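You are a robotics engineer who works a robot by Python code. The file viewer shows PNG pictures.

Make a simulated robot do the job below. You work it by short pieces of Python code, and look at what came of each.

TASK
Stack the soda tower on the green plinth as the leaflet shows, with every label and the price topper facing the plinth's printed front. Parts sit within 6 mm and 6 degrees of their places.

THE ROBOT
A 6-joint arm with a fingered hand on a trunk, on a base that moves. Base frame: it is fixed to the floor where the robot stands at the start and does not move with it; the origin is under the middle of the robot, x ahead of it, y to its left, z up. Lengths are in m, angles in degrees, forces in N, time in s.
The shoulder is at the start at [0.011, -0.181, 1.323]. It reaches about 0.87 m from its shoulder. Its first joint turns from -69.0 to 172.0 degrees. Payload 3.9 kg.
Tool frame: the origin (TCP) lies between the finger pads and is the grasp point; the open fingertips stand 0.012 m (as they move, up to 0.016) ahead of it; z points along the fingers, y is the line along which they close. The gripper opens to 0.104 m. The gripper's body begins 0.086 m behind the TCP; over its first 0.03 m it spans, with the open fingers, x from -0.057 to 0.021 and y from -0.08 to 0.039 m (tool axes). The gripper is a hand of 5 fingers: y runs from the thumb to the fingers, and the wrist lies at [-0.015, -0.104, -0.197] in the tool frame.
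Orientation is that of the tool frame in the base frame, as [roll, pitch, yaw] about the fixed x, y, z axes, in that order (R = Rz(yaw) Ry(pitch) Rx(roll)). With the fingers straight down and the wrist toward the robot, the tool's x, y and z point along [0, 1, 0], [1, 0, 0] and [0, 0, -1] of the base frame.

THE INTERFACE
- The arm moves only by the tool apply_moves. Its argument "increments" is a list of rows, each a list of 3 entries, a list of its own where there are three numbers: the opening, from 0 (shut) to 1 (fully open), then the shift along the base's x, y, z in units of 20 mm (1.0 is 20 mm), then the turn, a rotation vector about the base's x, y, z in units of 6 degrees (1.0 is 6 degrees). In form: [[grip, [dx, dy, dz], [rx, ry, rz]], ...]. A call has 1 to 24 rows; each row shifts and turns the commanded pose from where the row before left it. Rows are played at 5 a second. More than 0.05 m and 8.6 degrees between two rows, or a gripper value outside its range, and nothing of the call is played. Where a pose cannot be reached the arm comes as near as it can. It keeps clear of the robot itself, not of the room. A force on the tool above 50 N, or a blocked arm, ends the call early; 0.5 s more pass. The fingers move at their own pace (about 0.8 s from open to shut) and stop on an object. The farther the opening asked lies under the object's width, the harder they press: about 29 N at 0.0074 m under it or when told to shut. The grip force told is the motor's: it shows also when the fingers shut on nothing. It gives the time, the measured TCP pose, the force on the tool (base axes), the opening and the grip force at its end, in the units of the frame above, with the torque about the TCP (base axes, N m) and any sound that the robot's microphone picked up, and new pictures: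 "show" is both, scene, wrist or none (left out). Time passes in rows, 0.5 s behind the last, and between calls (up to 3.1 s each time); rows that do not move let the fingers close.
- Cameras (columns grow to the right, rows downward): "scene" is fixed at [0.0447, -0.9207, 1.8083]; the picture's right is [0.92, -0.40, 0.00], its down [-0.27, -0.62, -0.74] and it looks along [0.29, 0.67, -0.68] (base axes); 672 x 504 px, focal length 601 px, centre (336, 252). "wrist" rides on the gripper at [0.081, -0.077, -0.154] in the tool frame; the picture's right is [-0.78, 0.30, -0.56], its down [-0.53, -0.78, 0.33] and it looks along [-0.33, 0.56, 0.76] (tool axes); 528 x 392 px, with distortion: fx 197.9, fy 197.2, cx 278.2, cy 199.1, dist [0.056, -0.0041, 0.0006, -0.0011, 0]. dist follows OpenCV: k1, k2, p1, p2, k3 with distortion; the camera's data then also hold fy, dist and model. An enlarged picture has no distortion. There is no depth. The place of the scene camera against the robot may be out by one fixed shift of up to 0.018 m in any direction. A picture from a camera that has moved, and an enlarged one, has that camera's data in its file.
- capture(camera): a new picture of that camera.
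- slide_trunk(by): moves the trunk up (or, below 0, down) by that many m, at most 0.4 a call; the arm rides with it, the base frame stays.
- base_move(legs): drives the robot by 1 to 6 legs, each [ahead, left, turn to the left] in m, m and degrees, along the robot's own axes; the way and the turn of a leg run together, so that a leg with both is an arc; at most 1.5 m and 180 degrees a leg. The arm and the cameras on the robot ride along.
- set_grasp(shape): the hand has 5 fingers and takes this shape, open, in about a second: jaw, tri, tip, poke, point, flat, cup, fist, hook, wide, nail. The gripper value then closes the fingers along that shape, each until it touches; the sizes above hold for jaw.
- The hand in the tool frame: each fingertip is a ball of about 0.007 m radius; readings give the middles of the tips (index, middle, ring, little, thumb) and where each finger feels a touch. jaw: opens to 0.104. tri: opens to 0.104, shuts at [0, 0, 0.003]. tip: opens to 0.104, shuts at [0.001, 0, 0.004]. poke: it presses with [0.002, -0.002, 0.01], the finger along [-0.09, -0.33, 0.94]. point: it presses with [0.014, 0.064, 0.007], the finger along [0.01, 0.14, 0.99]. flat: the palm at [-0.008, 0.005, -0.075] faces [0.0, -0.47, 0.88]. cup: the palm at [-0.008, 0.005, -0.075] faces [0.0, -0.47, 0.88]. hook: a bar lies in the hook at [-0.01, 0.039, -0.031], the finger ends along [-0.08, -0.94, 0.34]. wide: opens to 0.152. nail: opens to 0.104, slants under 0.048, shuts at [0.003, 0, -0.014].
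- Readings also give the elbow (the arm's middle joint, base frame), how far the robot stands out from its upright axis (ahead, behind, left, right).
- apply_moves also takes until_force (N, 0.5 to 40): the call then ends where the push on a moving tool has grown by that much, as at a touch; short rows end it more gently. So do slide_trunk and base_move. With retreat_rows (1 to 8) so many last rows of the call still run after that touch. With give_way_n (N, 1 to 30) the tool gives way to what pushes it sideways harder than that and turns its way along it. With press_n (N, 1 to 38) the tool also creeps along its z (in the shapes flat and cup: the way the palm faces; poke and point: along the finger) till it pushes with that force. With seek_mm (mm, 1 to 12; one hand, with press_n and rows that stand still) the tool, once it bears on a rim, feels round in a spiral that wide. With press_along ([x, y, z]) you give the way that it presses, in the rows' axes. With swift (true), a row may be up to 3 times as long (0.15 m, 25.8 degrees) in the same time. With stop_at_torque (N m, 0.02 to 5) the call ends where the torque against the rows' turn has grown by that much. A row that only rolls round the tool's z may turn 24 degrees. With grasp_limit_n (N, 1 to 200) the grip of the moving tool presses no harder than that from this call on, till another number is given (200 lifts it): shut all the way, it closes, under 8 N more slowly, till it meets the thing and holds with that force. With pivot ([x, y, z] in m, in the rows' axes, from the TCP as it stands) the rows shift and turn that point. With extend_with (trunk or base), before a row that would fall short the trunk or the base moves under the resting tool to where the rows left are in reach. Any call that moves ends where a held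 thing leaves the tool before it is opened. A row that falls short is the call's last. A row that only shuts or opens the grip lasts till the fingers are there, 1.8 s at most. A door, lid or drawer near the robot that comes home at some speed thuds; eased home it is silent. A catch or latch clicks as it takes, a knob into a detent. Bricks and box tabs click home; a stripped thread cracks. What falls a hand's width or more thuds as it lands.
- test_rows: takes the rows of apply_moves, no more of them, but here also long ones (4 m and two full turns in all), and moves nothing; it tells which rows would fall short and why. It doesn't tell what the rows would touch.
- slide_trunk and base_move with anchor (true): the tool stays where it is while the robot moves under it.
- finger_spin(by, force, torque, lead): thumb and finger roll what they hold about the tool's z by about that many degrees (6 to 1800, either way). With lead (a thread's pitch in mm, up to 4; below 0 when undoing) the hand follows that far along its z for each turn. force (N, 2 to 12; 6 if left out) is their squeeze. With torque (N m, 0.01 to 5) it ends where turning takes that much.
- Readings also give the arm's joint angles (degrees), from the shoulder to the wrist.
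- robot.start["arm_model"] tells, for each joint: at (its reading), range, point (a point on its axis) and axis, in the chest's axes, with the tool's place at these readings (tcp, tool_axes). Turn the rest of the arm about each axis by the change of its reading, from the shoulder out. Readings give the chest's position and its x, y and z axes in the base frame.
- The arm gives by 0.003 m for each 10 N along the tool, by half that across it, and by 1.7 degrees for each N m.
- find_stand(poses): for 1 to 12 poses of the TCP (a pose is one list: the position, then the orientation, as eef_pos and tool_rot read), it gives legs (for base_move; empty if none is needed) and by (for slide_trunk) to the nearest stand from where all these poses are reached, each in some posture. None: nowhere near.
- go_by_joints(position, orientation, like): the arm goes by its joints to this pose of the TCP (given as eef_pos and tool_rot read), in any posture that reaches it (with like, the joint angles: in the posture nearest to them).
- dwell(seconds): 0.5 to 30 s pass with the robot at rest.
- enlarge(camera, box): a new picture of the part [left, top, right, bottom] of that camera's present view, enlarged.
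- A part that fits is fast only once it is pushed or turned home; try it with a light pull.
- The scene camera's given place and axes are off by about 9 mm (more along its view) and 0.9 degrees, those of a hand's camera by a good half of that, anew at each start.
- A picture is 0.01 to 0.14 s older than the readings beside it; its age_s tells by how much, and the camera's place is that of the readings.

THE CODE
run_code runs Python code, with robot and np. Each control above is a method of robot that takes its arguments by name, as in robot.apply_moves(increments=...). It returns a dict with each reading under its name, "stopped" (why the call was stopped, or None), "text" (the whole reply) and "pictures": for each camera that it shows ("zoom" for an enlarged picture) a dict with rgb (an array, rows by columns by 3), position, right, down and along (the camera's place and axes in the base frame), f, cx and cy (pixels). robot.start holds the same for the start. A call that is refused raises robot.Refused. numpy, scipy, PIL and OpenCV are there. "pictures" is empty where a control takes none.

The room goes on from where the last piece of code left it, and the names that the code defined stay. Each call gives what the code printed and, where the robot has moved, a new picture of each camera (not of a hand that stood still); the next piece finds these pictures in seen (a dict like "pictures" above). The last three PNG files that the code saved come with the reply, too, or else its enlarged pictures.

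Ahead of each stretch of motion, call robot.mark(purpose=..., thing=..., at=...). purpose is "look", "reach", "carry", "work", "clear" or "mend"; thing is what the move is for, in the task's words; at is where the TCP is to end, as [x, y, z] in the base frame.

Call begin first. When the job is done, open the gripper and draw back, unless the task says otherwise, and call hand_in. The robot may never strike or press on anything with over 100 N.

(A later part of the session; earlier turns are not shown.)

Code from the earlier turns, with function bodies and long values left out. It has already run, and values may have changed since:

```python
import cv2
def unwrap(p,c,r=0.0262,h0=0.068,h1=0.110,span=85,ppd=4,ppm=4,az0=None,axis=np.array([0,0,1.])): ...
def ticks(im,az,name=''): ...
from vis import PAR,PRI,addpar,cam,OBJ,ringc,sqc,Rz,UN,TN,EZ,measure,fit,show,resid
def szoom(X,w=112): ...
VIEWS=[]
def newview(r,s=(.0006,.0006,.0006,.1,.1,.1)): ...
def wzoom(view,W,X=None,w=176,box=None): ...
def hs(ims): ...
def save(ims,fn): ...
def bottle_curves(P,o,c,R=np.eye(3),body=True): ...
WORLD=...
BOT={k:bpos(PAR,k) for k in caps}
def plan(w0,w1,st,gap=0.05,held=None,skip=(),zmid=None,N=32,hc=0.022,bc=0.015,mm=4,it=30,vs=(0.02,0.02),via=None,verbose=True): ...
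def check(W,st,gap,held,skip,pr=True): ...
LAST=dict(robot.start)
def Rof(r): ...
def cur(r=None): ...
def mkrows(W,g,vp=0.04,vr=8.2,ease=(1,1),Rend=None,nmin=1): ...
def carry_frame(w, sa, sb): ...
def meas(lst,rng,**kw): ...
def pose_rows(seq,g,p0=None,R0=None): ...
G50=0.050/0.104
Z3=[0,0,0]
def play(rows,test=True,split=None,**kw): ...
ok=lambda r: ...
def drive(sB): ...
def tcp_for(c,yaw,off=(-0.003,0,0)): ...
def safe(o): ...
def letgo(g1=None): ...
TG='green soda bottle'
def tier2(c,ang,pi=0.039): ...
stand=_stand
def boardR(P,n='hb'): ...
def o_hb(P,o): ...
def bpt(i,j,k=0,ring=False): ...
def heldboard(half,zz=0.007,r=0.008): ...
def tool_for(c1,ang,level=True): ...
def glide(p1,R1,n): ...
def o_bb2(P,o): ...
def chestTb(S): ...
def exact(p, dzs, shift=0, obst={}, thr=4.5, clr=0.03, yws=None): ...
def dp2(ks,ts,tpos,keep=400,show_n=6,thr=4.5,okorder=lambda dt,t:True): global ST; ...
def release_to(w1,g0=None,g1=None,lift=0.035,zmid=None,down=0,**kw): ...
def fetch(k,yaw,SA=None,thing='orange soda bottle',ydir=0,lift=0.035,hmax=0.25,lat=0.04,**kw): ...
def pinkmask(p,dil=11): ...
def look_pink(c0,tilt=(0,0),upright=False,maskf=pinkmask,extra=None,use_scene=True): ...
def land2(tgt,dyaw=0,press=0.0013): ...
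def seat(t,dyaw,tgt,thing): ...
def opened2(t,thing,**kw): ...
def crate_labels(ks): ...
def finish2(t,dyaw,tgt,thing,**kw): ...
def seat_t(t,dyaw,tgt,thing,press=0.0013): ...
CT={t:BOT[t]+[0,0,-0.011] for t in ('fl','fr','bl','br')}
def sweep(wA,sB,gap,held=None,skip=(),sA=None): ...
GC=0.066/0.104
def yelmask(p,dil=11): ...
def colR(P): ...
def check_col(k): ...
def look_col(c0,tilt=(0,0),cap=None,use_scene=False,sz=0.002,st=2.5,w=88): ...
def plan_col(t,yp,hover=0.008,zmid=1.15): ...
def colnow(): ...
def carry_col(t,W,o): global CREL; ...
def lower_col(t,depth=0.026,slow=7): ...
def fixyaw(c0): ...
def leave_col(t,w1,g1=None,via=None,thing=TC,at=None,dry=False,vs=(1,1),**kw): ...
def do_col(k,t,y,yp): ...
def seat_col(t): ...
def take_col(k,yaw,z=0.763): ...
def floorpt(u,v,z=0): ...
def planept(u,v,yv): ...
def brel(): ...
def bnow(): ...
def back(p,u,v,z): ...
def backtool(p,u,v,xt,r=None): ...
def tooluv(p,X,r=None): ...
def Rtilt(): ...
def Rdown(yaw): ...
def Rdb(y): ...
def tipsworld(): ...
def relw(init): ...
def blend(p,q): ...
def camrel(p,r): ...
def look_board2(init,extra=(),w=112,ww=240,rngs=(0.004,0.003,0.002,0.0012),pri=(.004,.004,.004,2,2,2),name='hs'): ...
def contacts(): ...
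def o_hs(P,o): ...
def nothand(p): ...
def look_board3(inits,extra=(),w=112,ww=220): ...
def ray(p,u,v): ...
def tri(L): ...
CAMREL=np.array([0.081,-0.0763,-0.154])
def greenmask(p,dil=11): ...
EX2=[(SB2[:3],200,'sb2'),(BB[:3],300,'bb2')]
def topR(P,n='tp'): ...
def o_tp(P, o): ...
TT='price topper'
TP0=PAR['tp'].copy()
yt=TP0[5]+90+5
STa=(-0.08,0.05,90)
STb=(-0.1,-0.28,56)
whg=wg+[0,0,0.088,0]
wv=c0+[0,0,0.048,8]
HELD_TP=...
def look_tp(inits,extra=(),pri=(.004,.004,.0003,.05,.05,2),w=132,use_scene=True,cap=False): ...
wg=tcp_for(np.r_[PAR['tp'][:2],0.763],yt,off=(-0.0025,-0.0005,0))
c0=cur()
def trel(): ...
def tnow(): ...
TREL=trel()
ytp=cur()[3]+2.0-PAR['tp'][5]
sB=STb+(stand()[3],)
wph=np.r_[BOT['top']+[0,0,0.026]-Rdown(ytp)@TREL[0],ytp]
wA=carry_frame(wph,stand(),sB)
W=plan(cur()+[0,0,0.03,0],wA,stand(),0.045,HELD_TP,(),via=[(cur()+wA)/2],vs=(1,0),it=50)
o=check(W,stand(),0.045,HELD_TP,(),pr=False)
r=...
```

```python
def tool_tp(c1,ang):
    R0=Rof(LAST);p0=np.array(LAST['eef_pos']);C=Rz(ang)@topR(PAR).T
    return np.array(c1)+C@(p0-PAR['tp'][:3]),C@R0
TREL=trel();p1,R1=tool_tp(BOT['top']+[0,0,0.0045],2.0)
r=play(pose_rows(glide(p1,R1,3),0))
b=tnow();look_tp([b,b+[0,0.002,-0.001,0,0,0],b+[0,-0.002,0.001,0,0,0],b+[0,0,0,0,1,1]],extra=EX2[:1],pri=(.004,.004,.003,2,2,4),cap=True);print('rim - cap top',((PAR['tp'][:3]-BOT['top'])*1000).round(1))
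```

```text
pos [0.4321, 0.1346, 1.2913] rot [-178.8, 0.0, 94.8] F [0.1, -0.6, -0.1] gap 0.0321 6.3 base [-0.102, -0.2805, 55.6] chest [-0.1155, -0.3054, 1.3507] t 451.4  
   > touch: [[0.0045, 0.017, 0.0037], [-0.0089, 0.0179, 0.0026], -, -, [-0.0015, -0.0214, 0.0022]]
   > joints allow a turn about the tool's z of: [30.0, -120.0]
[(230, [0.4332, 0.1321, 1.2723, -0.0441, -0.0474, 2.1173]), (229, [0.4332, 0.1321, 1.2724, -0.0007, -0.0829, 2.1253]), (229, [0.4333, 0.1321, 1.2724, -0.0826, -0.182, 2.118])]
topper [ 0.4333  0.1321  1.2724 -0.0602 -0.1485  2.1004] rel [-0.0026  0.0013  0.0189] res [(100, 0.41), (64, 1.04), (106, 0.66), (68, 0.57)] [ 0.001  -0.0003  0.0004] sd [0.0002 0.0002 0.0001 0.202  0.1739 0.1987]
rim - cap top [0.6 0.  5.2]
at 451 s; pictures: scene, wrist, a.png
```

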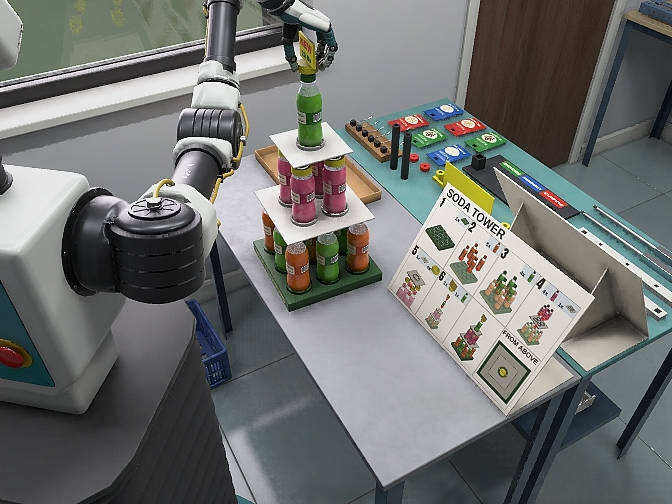

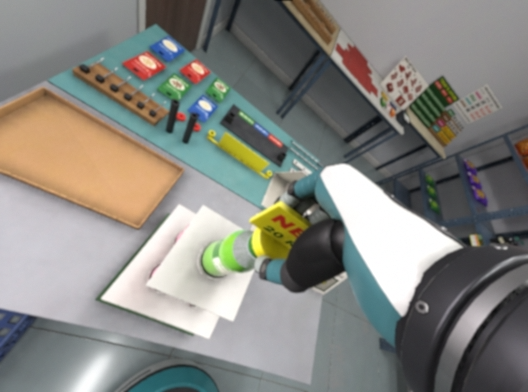

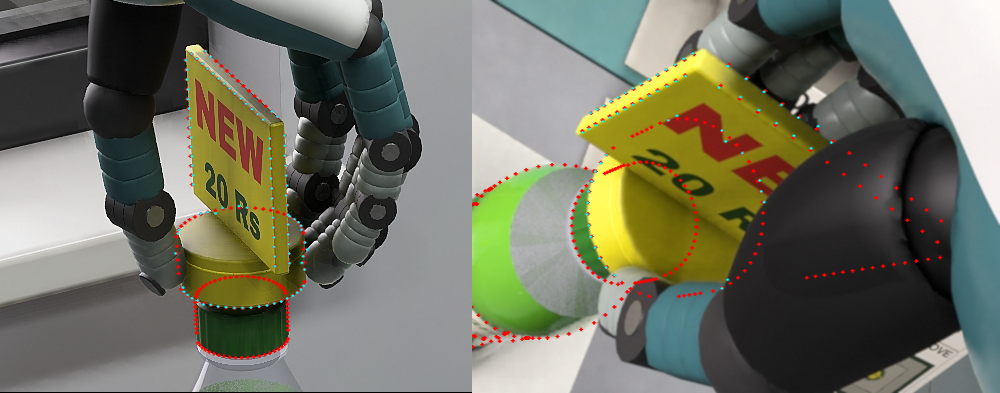

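```python
TREL=trel();z0=LAST['eef_pos'][2]
rows=[[0,[-0.03,0,-0.12],Z3]]+[[0,[0,0,-0.12],Z3]]*5+[[0,[0,0,-0.075],Z3]]*4
r=play(rows,until_force=2.0);print('went down',(z0-r['eef_pos'][2])*1000)
b=tnow();look_tp([b,b+[0,0.002,-0.001,0,0,0],b+[0,-0.002,0.001,0,0,0],np.r_[BOT['top']-[0,0,0.012],0,0,2]],extra=EX2[:1],pri=(.004,.004,.003,2,2,4),cap=True);print('rim - cap top',((PAR['tp'][:3]-BOT['top'])*1000).round(1))
```

```text
pos [0.4321, 0.1349, 1.2743] rot [-178.9, 0.0, 94.9] F [0.6, -0.2, 0.2] gap 0.0325 7.4 base [-0.1021, -0.2806, 55.6] chest [-0.1155, -0.3055, 1.3507] t 454.1 STOP stopped in row 10: the force on the tool changed by as much as was asked; the commanded pose now lies on the row's line, as far along as the tool got
   > touch: [[0.0048, 0.0166, 0.0028], [-0.0094, 0.0187, 0.0033], -, -, [-0.0016, -0.0208, 0.0026]]
   > joints allow a turn about the tool's z of: [30.0, -120.0]
   > stopped in row 10: the force on the tool changed by as much as was asked; the commanded pose now lies on the row's line, as far along as the tool got
went down 16.999999999999904
[(227, [0.4331, 0.1324, 1.255, 0.1185, 0.3114, 1.6678]), (227, [0.4331, 0.1325, 1.255, 0.1696, 0.272, 1.6704]), (226, [0.433, 0.1325, 1.255, 0.2256, 0.3652, 1.6801])]
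topper [0.433  0.1324 1.255  0.1292 0.313  1.6963] rel [-0.0026  0.0011  0.0193] res [(110, 0.37), (65, 1.19), (107, 0.69), (57, 1.06)] [-0.0011  0.0004 -0.0005] sd [0.0002 0.0002 0.0001 0.2036 0.1801 0.1977]
rim - cap top [  0.3   0.3 -12.2]
at 454 s; pictures: scene, wrist, a.png
```

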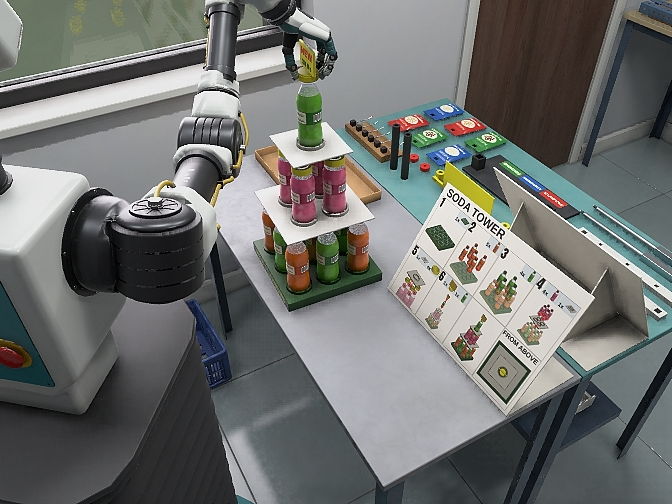

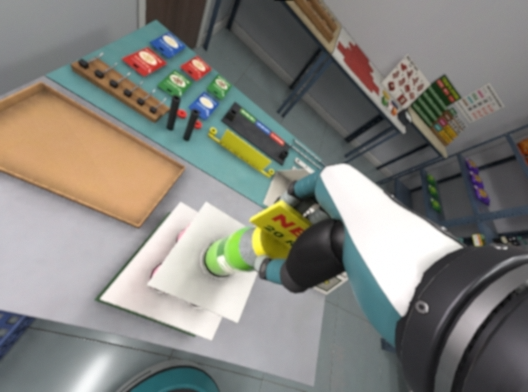

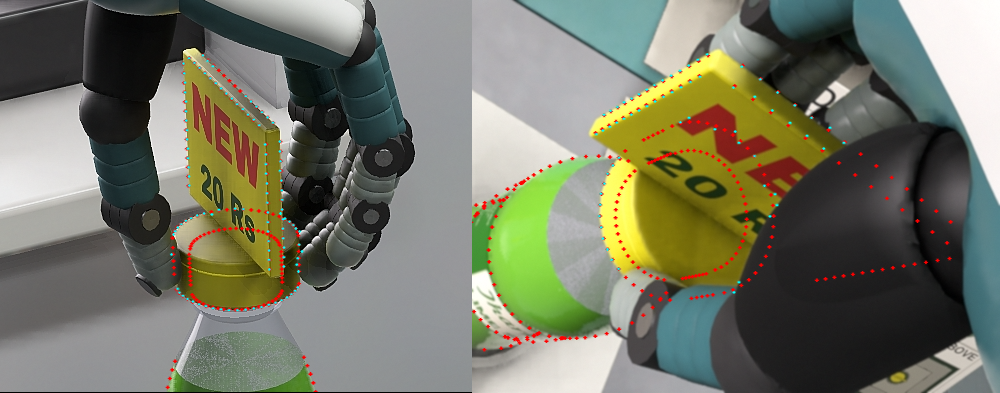

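```python
robot.mark(purpose='clear',thing=TT,at=(np.array(LAST['eef_pos'])+[0,0,0.085]).tolist())
r=play(letgo(0.056/0.104)+[[0.072/0.104,Z3,Z3]],test=False)
b=PAR['tp'].copy();look_tp([b,b+[0,0,0,0,0,2],b+[0,0,0,0,0,-2]],extra=EX2[:1],pri=(.004,.004,.001,1,1,4),cap=True);print('rim - cap top',((PAR['tp'][:3]-BOT['top'])*1000).round(1))
WORLD['topper']=('b',np.r_[BOT['top'][:2],1.29],Rz(2),np.array([0.004,0.036,0.032]));WORLD['tcup']=('c',tuple(BOT['top'][:2]),0.0215,1.254,1.272)
c0=cur();up=c0+[0,0,0.082,0]
for wf in (np.r_[0.33,-0.05,1.25,110],np.r_[0.36,-0.12,1.15,130],np.r_[0.38,-0.16,1.1,150],np.r_[0.40,-0.2,1.08,160]):
    W=plan(up,wf,stand(),0.09,via=[np.r_[0.39,0.02,1.35,100]],vs=(0,0),it=40,hc=0.03);print(W[::8])
```

```text
pos [0.432, 0.1349, 1.2743] rot [-178.9, 0.0, 94.9] F [0.7, 0.5, -0.1] gap 0.0707 0.0 base [-0.1021, -0.2806, 55.6] chest [-0.1155, -0.3055, 1.3507] t 456.6  
   > mean force: [0.02, 0.05, -0.01]
   > joints allow a turn about the tool's z of: [30.0, -120.0]
[(249, [0.4329, 0.1321, 1.255, 0.0133, 0.1041, 2.1107]), (249, [0.4329, 0.1321, 1.255, -0.0005, 0.1236, 2.1025]), (247, [0.4329, 0.1321, 1.2549, -0.0574, 0.1386, 2.084])]
topper [0.433  0.132  1.255  0.0284 0.0601 2.0999] rel [-0.003   0.0011  0.0193] res [(111, 0.25), (74, 0.9), (100, 0.34), (52, 0.59)] [-0.0006  0.0003 -0.0009] sd [0.0001 0.0002 0.0001 0.2041 0.1574 0.1845]
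rim - cap top [  0.3  -0.  -12.2]
{'ik': 0.0, 'margin': -11.69, 'arm': 0.056, 'hand': 0.03, 'held': 1.0, 'trunk': 0.113, 'dq': 11.915, 'len': 0.424, 'ztop': 1.356} at (np.int64(96), np.int64(3))
[[  0.432    0.1349   1.3563  94.9   ]
 [  0.4447   0.0874   1.3176 103.3778]
 [  0.4591   0.0475   1.2546 106.8816]
 [  0.4465   0.0349   1.1693 105.7731]
 [  0.33    -0.05     1.25   110.    ]]
{'ik': 0.0, 'margin': -8.51, 'arm': 0.08, 'hand': 0.029, 'held': 1.0, 'trunk': 0.124, 'dq': 21.91, 'len': 0.422, 'ztop': 1.356} at (np.int64(96), np.int64(3))
[[  0.432    0.1349   1.3563  94.9   ]
 [  0.4478   0.0724   1.2918 110.3291]
 [  0.4629   0.0131   1.2101 124.4608]
 [  0.4487  -0.0757   1.1542 136.8243]
 [  0.36    -0.12     1.15   130.    ]]
{'ik': 0.073, 'margin': -5.268, 'arm': 0.078, 'hand': 0.029, 'held': 1.0, 'trunk': 0.138, 'dq': 42.316, 'len': 0.423, 'ztop': 1.356} at (np.int64(96), np.int64(8))
[[  0.432    0.1349   1.3563  94.9   ]
 [  0.448    0.0702   1.2892 109.0601]
 [  0.4516   0.016    1.2036 122.0114]
 [  0.4259  -0.0607   1.1387 134.2946]
 [  0.38    -0.16     1.1    150.    ]]
{'ik': 0.194, 'margin': -7.674, 'arm': 0.08, 'hand': 0.028, 'held': 1.0, 'trunk': 0.146, 'dq': 81.347, 'len': 0.5, 'ztop': 1.356} at (np.int64(94), np.int64(8))
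[[  0.432    0.1349   1.3563  94.9   ]
 [  0.4472   0.0604   1.2674 116.328 ]
 [  0.4452  -0.0011   1.1798 132.4616]
 [  0.4118  -0.1048   1.1271 146.8246]
 [  0.4     -0.2      1.08   160.    ]]
at 457 s; pictures: scene, wrist, a.png
```

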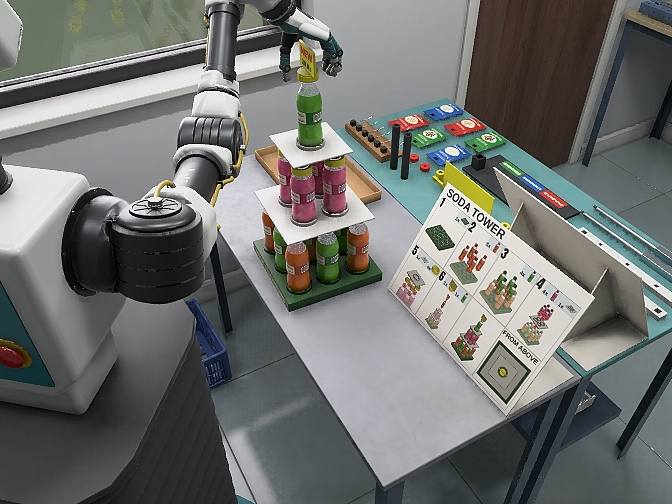

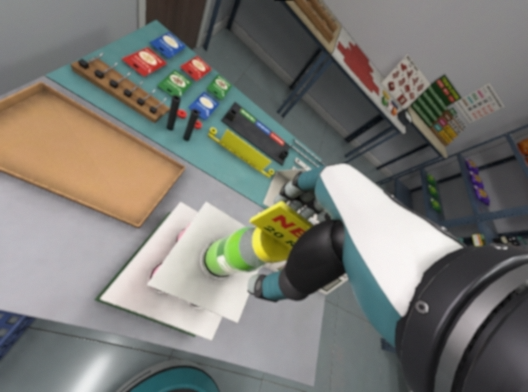

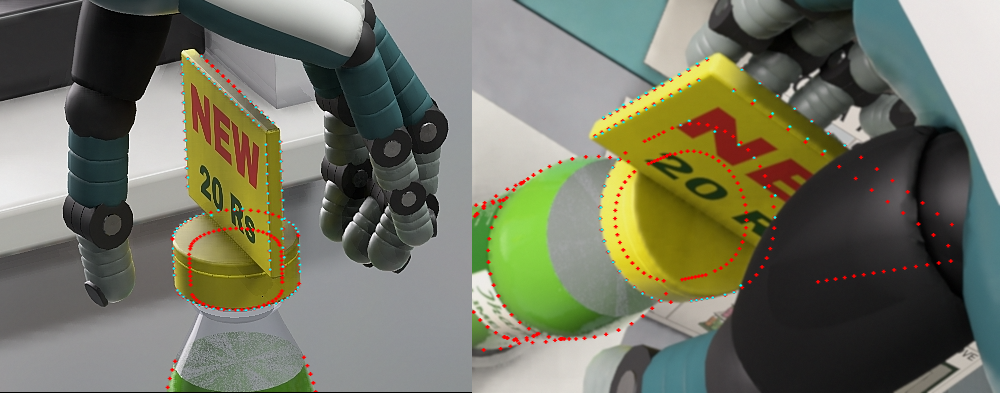

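```python
wf=np.r_[0.22,0.27,1.33,114.]
W=plan(up,wf,stand(),0.104,via=[np.r_[0.35,0.21,1.36,102]],vs=(0,0),it=40,hc=0.025);o=check(W,stand(),0.104,None,(),pr=False);print(W[::8])
if o['arm']>0.03 and o['hand']>0.015 and o['margin']>2.5:
    robot.mark(purpose='clear',thing=TT,at=wf[:3].tolist())
    g0=0.072/0.104
    rows=[[g0+(1-g0)*s,[0,0,v],Z3] for s,v in ((0.3,0.4),(0.6,0.9),(1,1.2))]+mkrows(np.vstack([c0+[0,0,0.05,0],W]),1,vp=0.032,ease=(0,1))
    r=play(rows)
```

```text
{'ik': 0.0, 'margin': -11.881, 'arm': 0.142, 'hand': 0.025, 'held': 1.0, 'trunk': 0.286, 'dq': 13.165, 'len': 0.346, 'ztop': 1.361} at (np.int64(96), np.int64(5))
[[  0.432    0.1349   1.3563  94.9   ]
 [  0.4495   0.1494   1.3584 106.2107]
 [  0.4679   0.1637   1.3605 117.7917]
 [  0.4746   0.1838   1.3612 128.2972]
 [  0.22     0.27     1.33   114.    ]]
at 457 s; pictures: none, as the robot has not moved
```

```python
up=c0+[0,0,0.088,0];SF=(-0.1,-0.27,78)
o=check(np.array([c0+[0,0,0.03,0],up]),stand(),0.09,None,());wf=sweep(up,SF,0.104)
if o['margin']>2.5:
    robot.mark(purpose='clear',thing=TT,at=wf[:3].tolist())
    g0=0.072/0.104
    r=play([[g0+(1-g0)*s,[0,0,v],Z3] for s,v in ((0.3,0.4),(0.6,0.9),(1,1.2),(1,1.2),(1,0.7))])
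    if r is not None and ok(r): r=drive(SF)
```

```text
{'ik': 0.0, 'margin': 7.76, 'arm': 0.101, 'hand': 0.032, 'held': 1.0, 'trunk': 0.254, 'dq': 9.862, 'len': 0.058, 'ztop': 1.362} at (np.int64(3), np.int64(3))
sweep arm/hand/held [0.155 0.032 1.   ] base ok True ik [0.] margin 7.8 ends [  0.235   0.318   1.362 117.3  ]
pos [0.4329, 0.1352, 1.3596] rot [-179.0, 0.0, 94.8] F [-0.2, 0.1, -0.6] gap 0.1039 0.0 base [-0.1021, -0.2806, 55.6] chest [-0.1156, -0.3055, 1.3507] t 458.1  
   > joints allow a turn about the tool's z of: [20.0, -110.0]
pos [0.2367, 0.3164, 1.3613] rot [-178.9, 0.0, 117.1] F [-0.3, -0.3, -0.4] gap 0.1039 0.2 base [-0.0983, -0.2714, 77.8] chest [-0.1035, -0.2995, 1.3495] t 459.8  
gaps 0.365 0.223
at 460 s; pictures: scene, wrist
```

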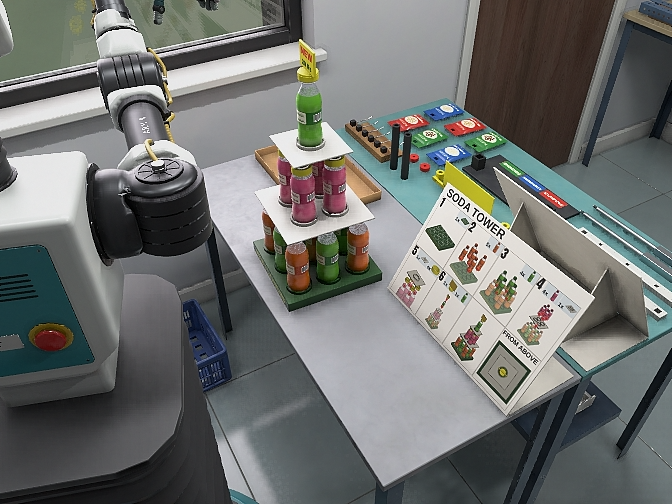

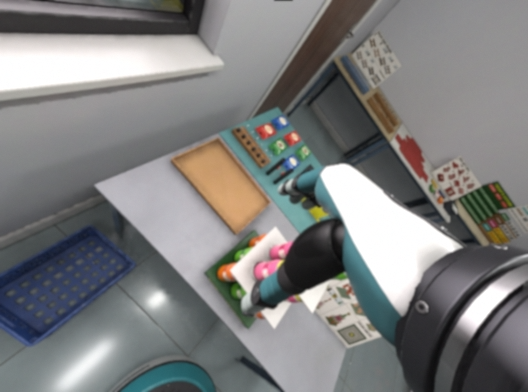

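```python
Z=[szoom(np.r_[0.433,0.132,z],w) for z,w in ((1.21,140),(1.02,140),(0.84,160))]
lst=[(Z[0],'tp',yelmask(Z[0],9))];addpar('tp',PAR['tp'],(.002,.002,.0005,1,1,4))
for rng in (0.003,0.0015,0.001): O=meas(lst,rng,thr=3);fit(O,['tp'],it=2)
print('topper',PAR['tp'])
for n,p in (('sb2',Z[0]),('bb2',Z[1])):
    keep=PAR[n].copy();addpar(n,keep,(.003,.003,.0003,.3,.3,2))
    for rng in (0.002,0.001): O=meas([(p,n)],rng,thr=3);fit(O,[n],it=2)
    print(n,PAR[n],'moved',((PAR[n]-keep)[:3]*1000).round(1))
names=[]
for k in ('top','fr','br','fl','FR','MR','BR','FM','FL'):
    OBJ['f_'+k]=lambda P,o,k=k:bottle_curves(P,o,BOT[k],np.eye(3));names.append('f_'+k)
for t in CT: OBJ['c_'+t]=lambda P,o,t=t:ringc(BOT[t]-[0,0,0.016],*P['cdim'])[2:3]
save(np.vstack([hs([Z[0]['rgb'],show(Z[0],['tp','sb2','f_top']+['c_'+t for t in ('fr','br')],s=1)]),hs([Z[1]['rgb'],show(Z[1],['bb2','f_fr','f_br','f_fl']+['c_'+t for t in ('fr','br')],s=1)])]),'a.png')
save(hs([Z[2]['rgb'],show(Z[2],['plinth','f_FR','f_MR','f_BR'],s=1)]),'b.png')
ims=[]
for k in ('top','fl','fr','br','FL','FM','FR','MR','BR'):
    p=szoom(BOT[k]-[0,0,0.085]);im,az=unwrap(cam(p),BOT[k],ppd=3,ppm=2,r=0.026,span=71);im=ticks(im,az);cv2.putText(im,k,(330,im.shape[0]-8),0,0.8,(255,255,0),2);ims.append(im)
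save(np.vstack([hs(ims[i:i+3]) for i in (0,3,6)]),'c.png')
```

```text
topper [0.433  0.1319 1.255  0.0658 0.0302 1.9241]
sb2 [ 0.4323  0.1316  1.105  -0.0018  0.0384  2.7448] moved [-0.1  0.2 -0. ]
bb2 [ 0.4328  0.1324  0.9394 -0.0251  0.1158  2.1913] moved [-0.2  0.  -0. ]
at 460 s; pictures: a.png, b.png, c.png
```

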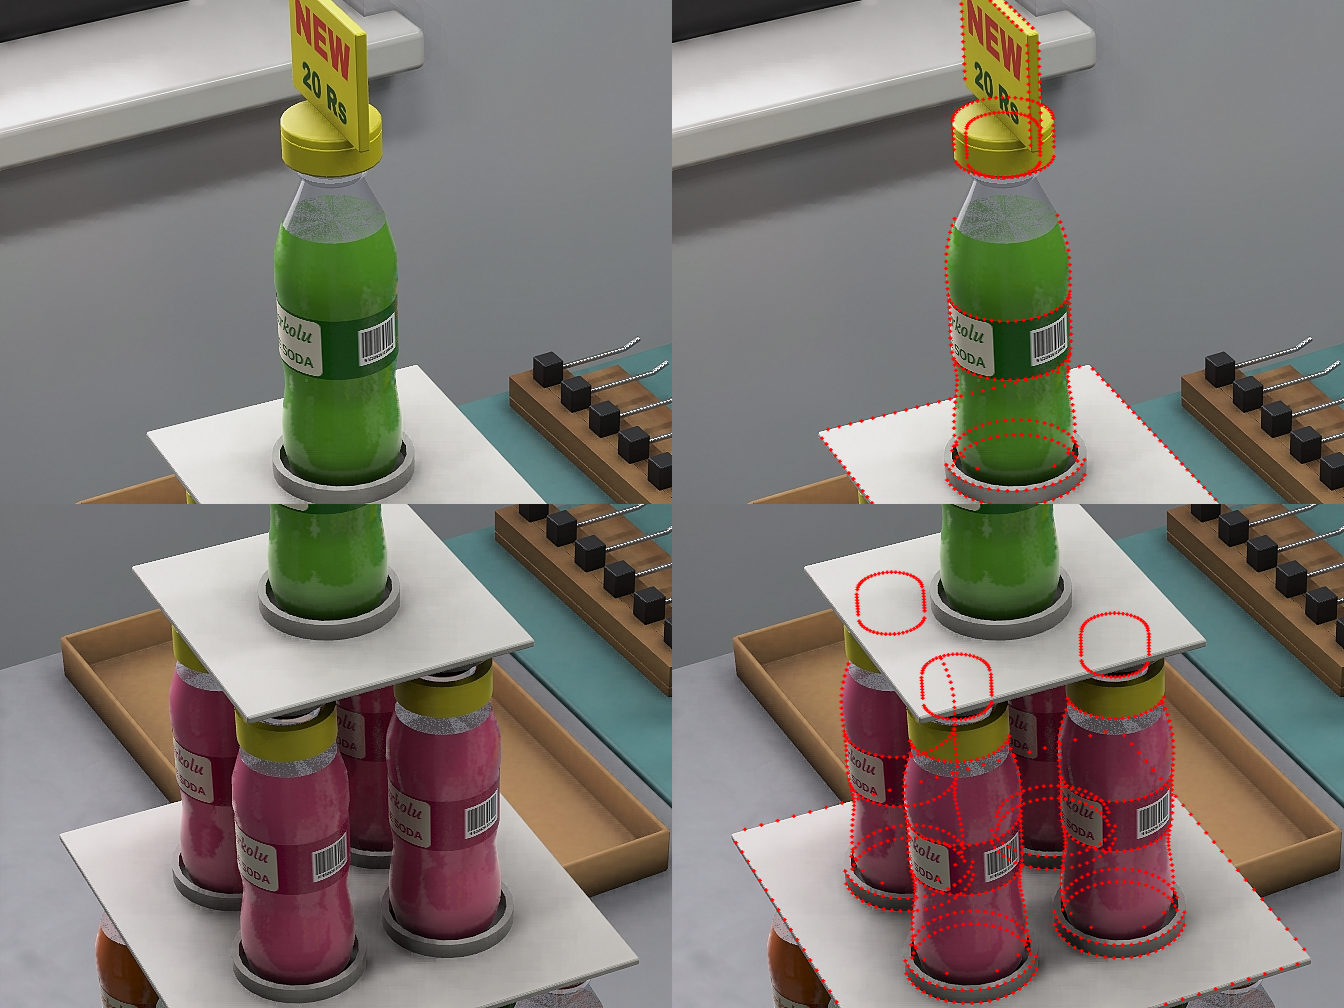

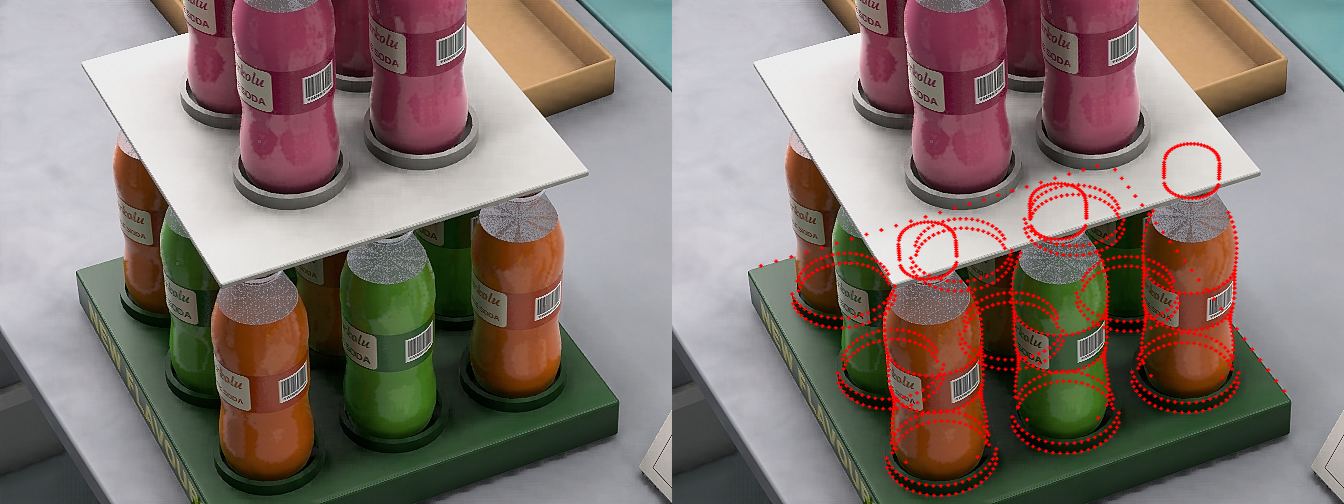

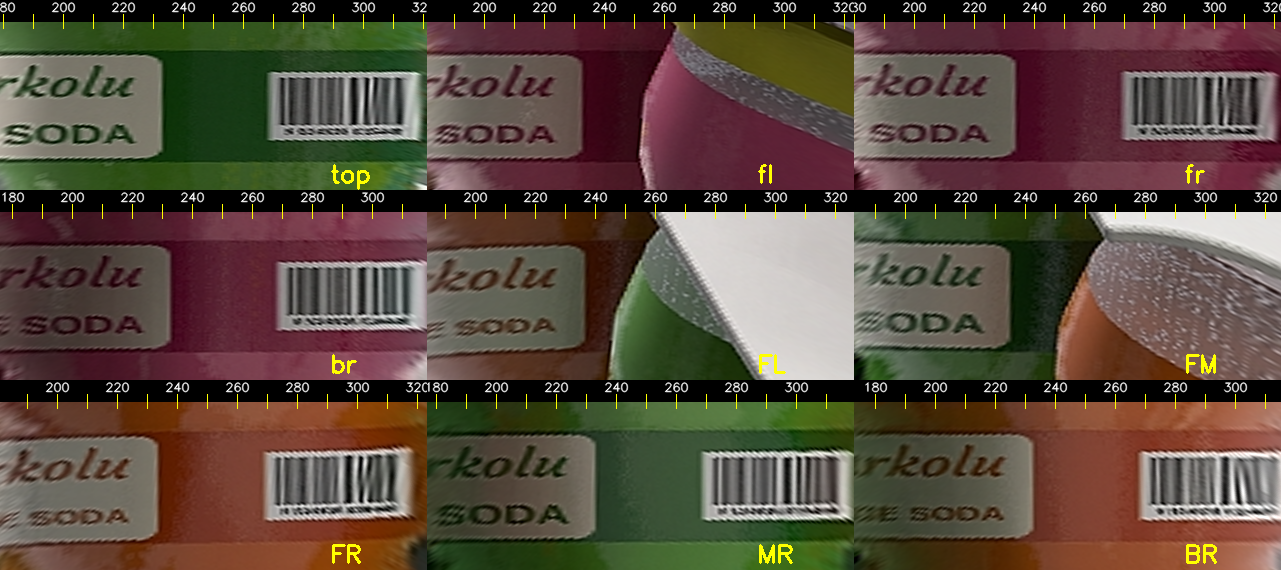

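Request:
hand_in()

```text
Handed in.
```

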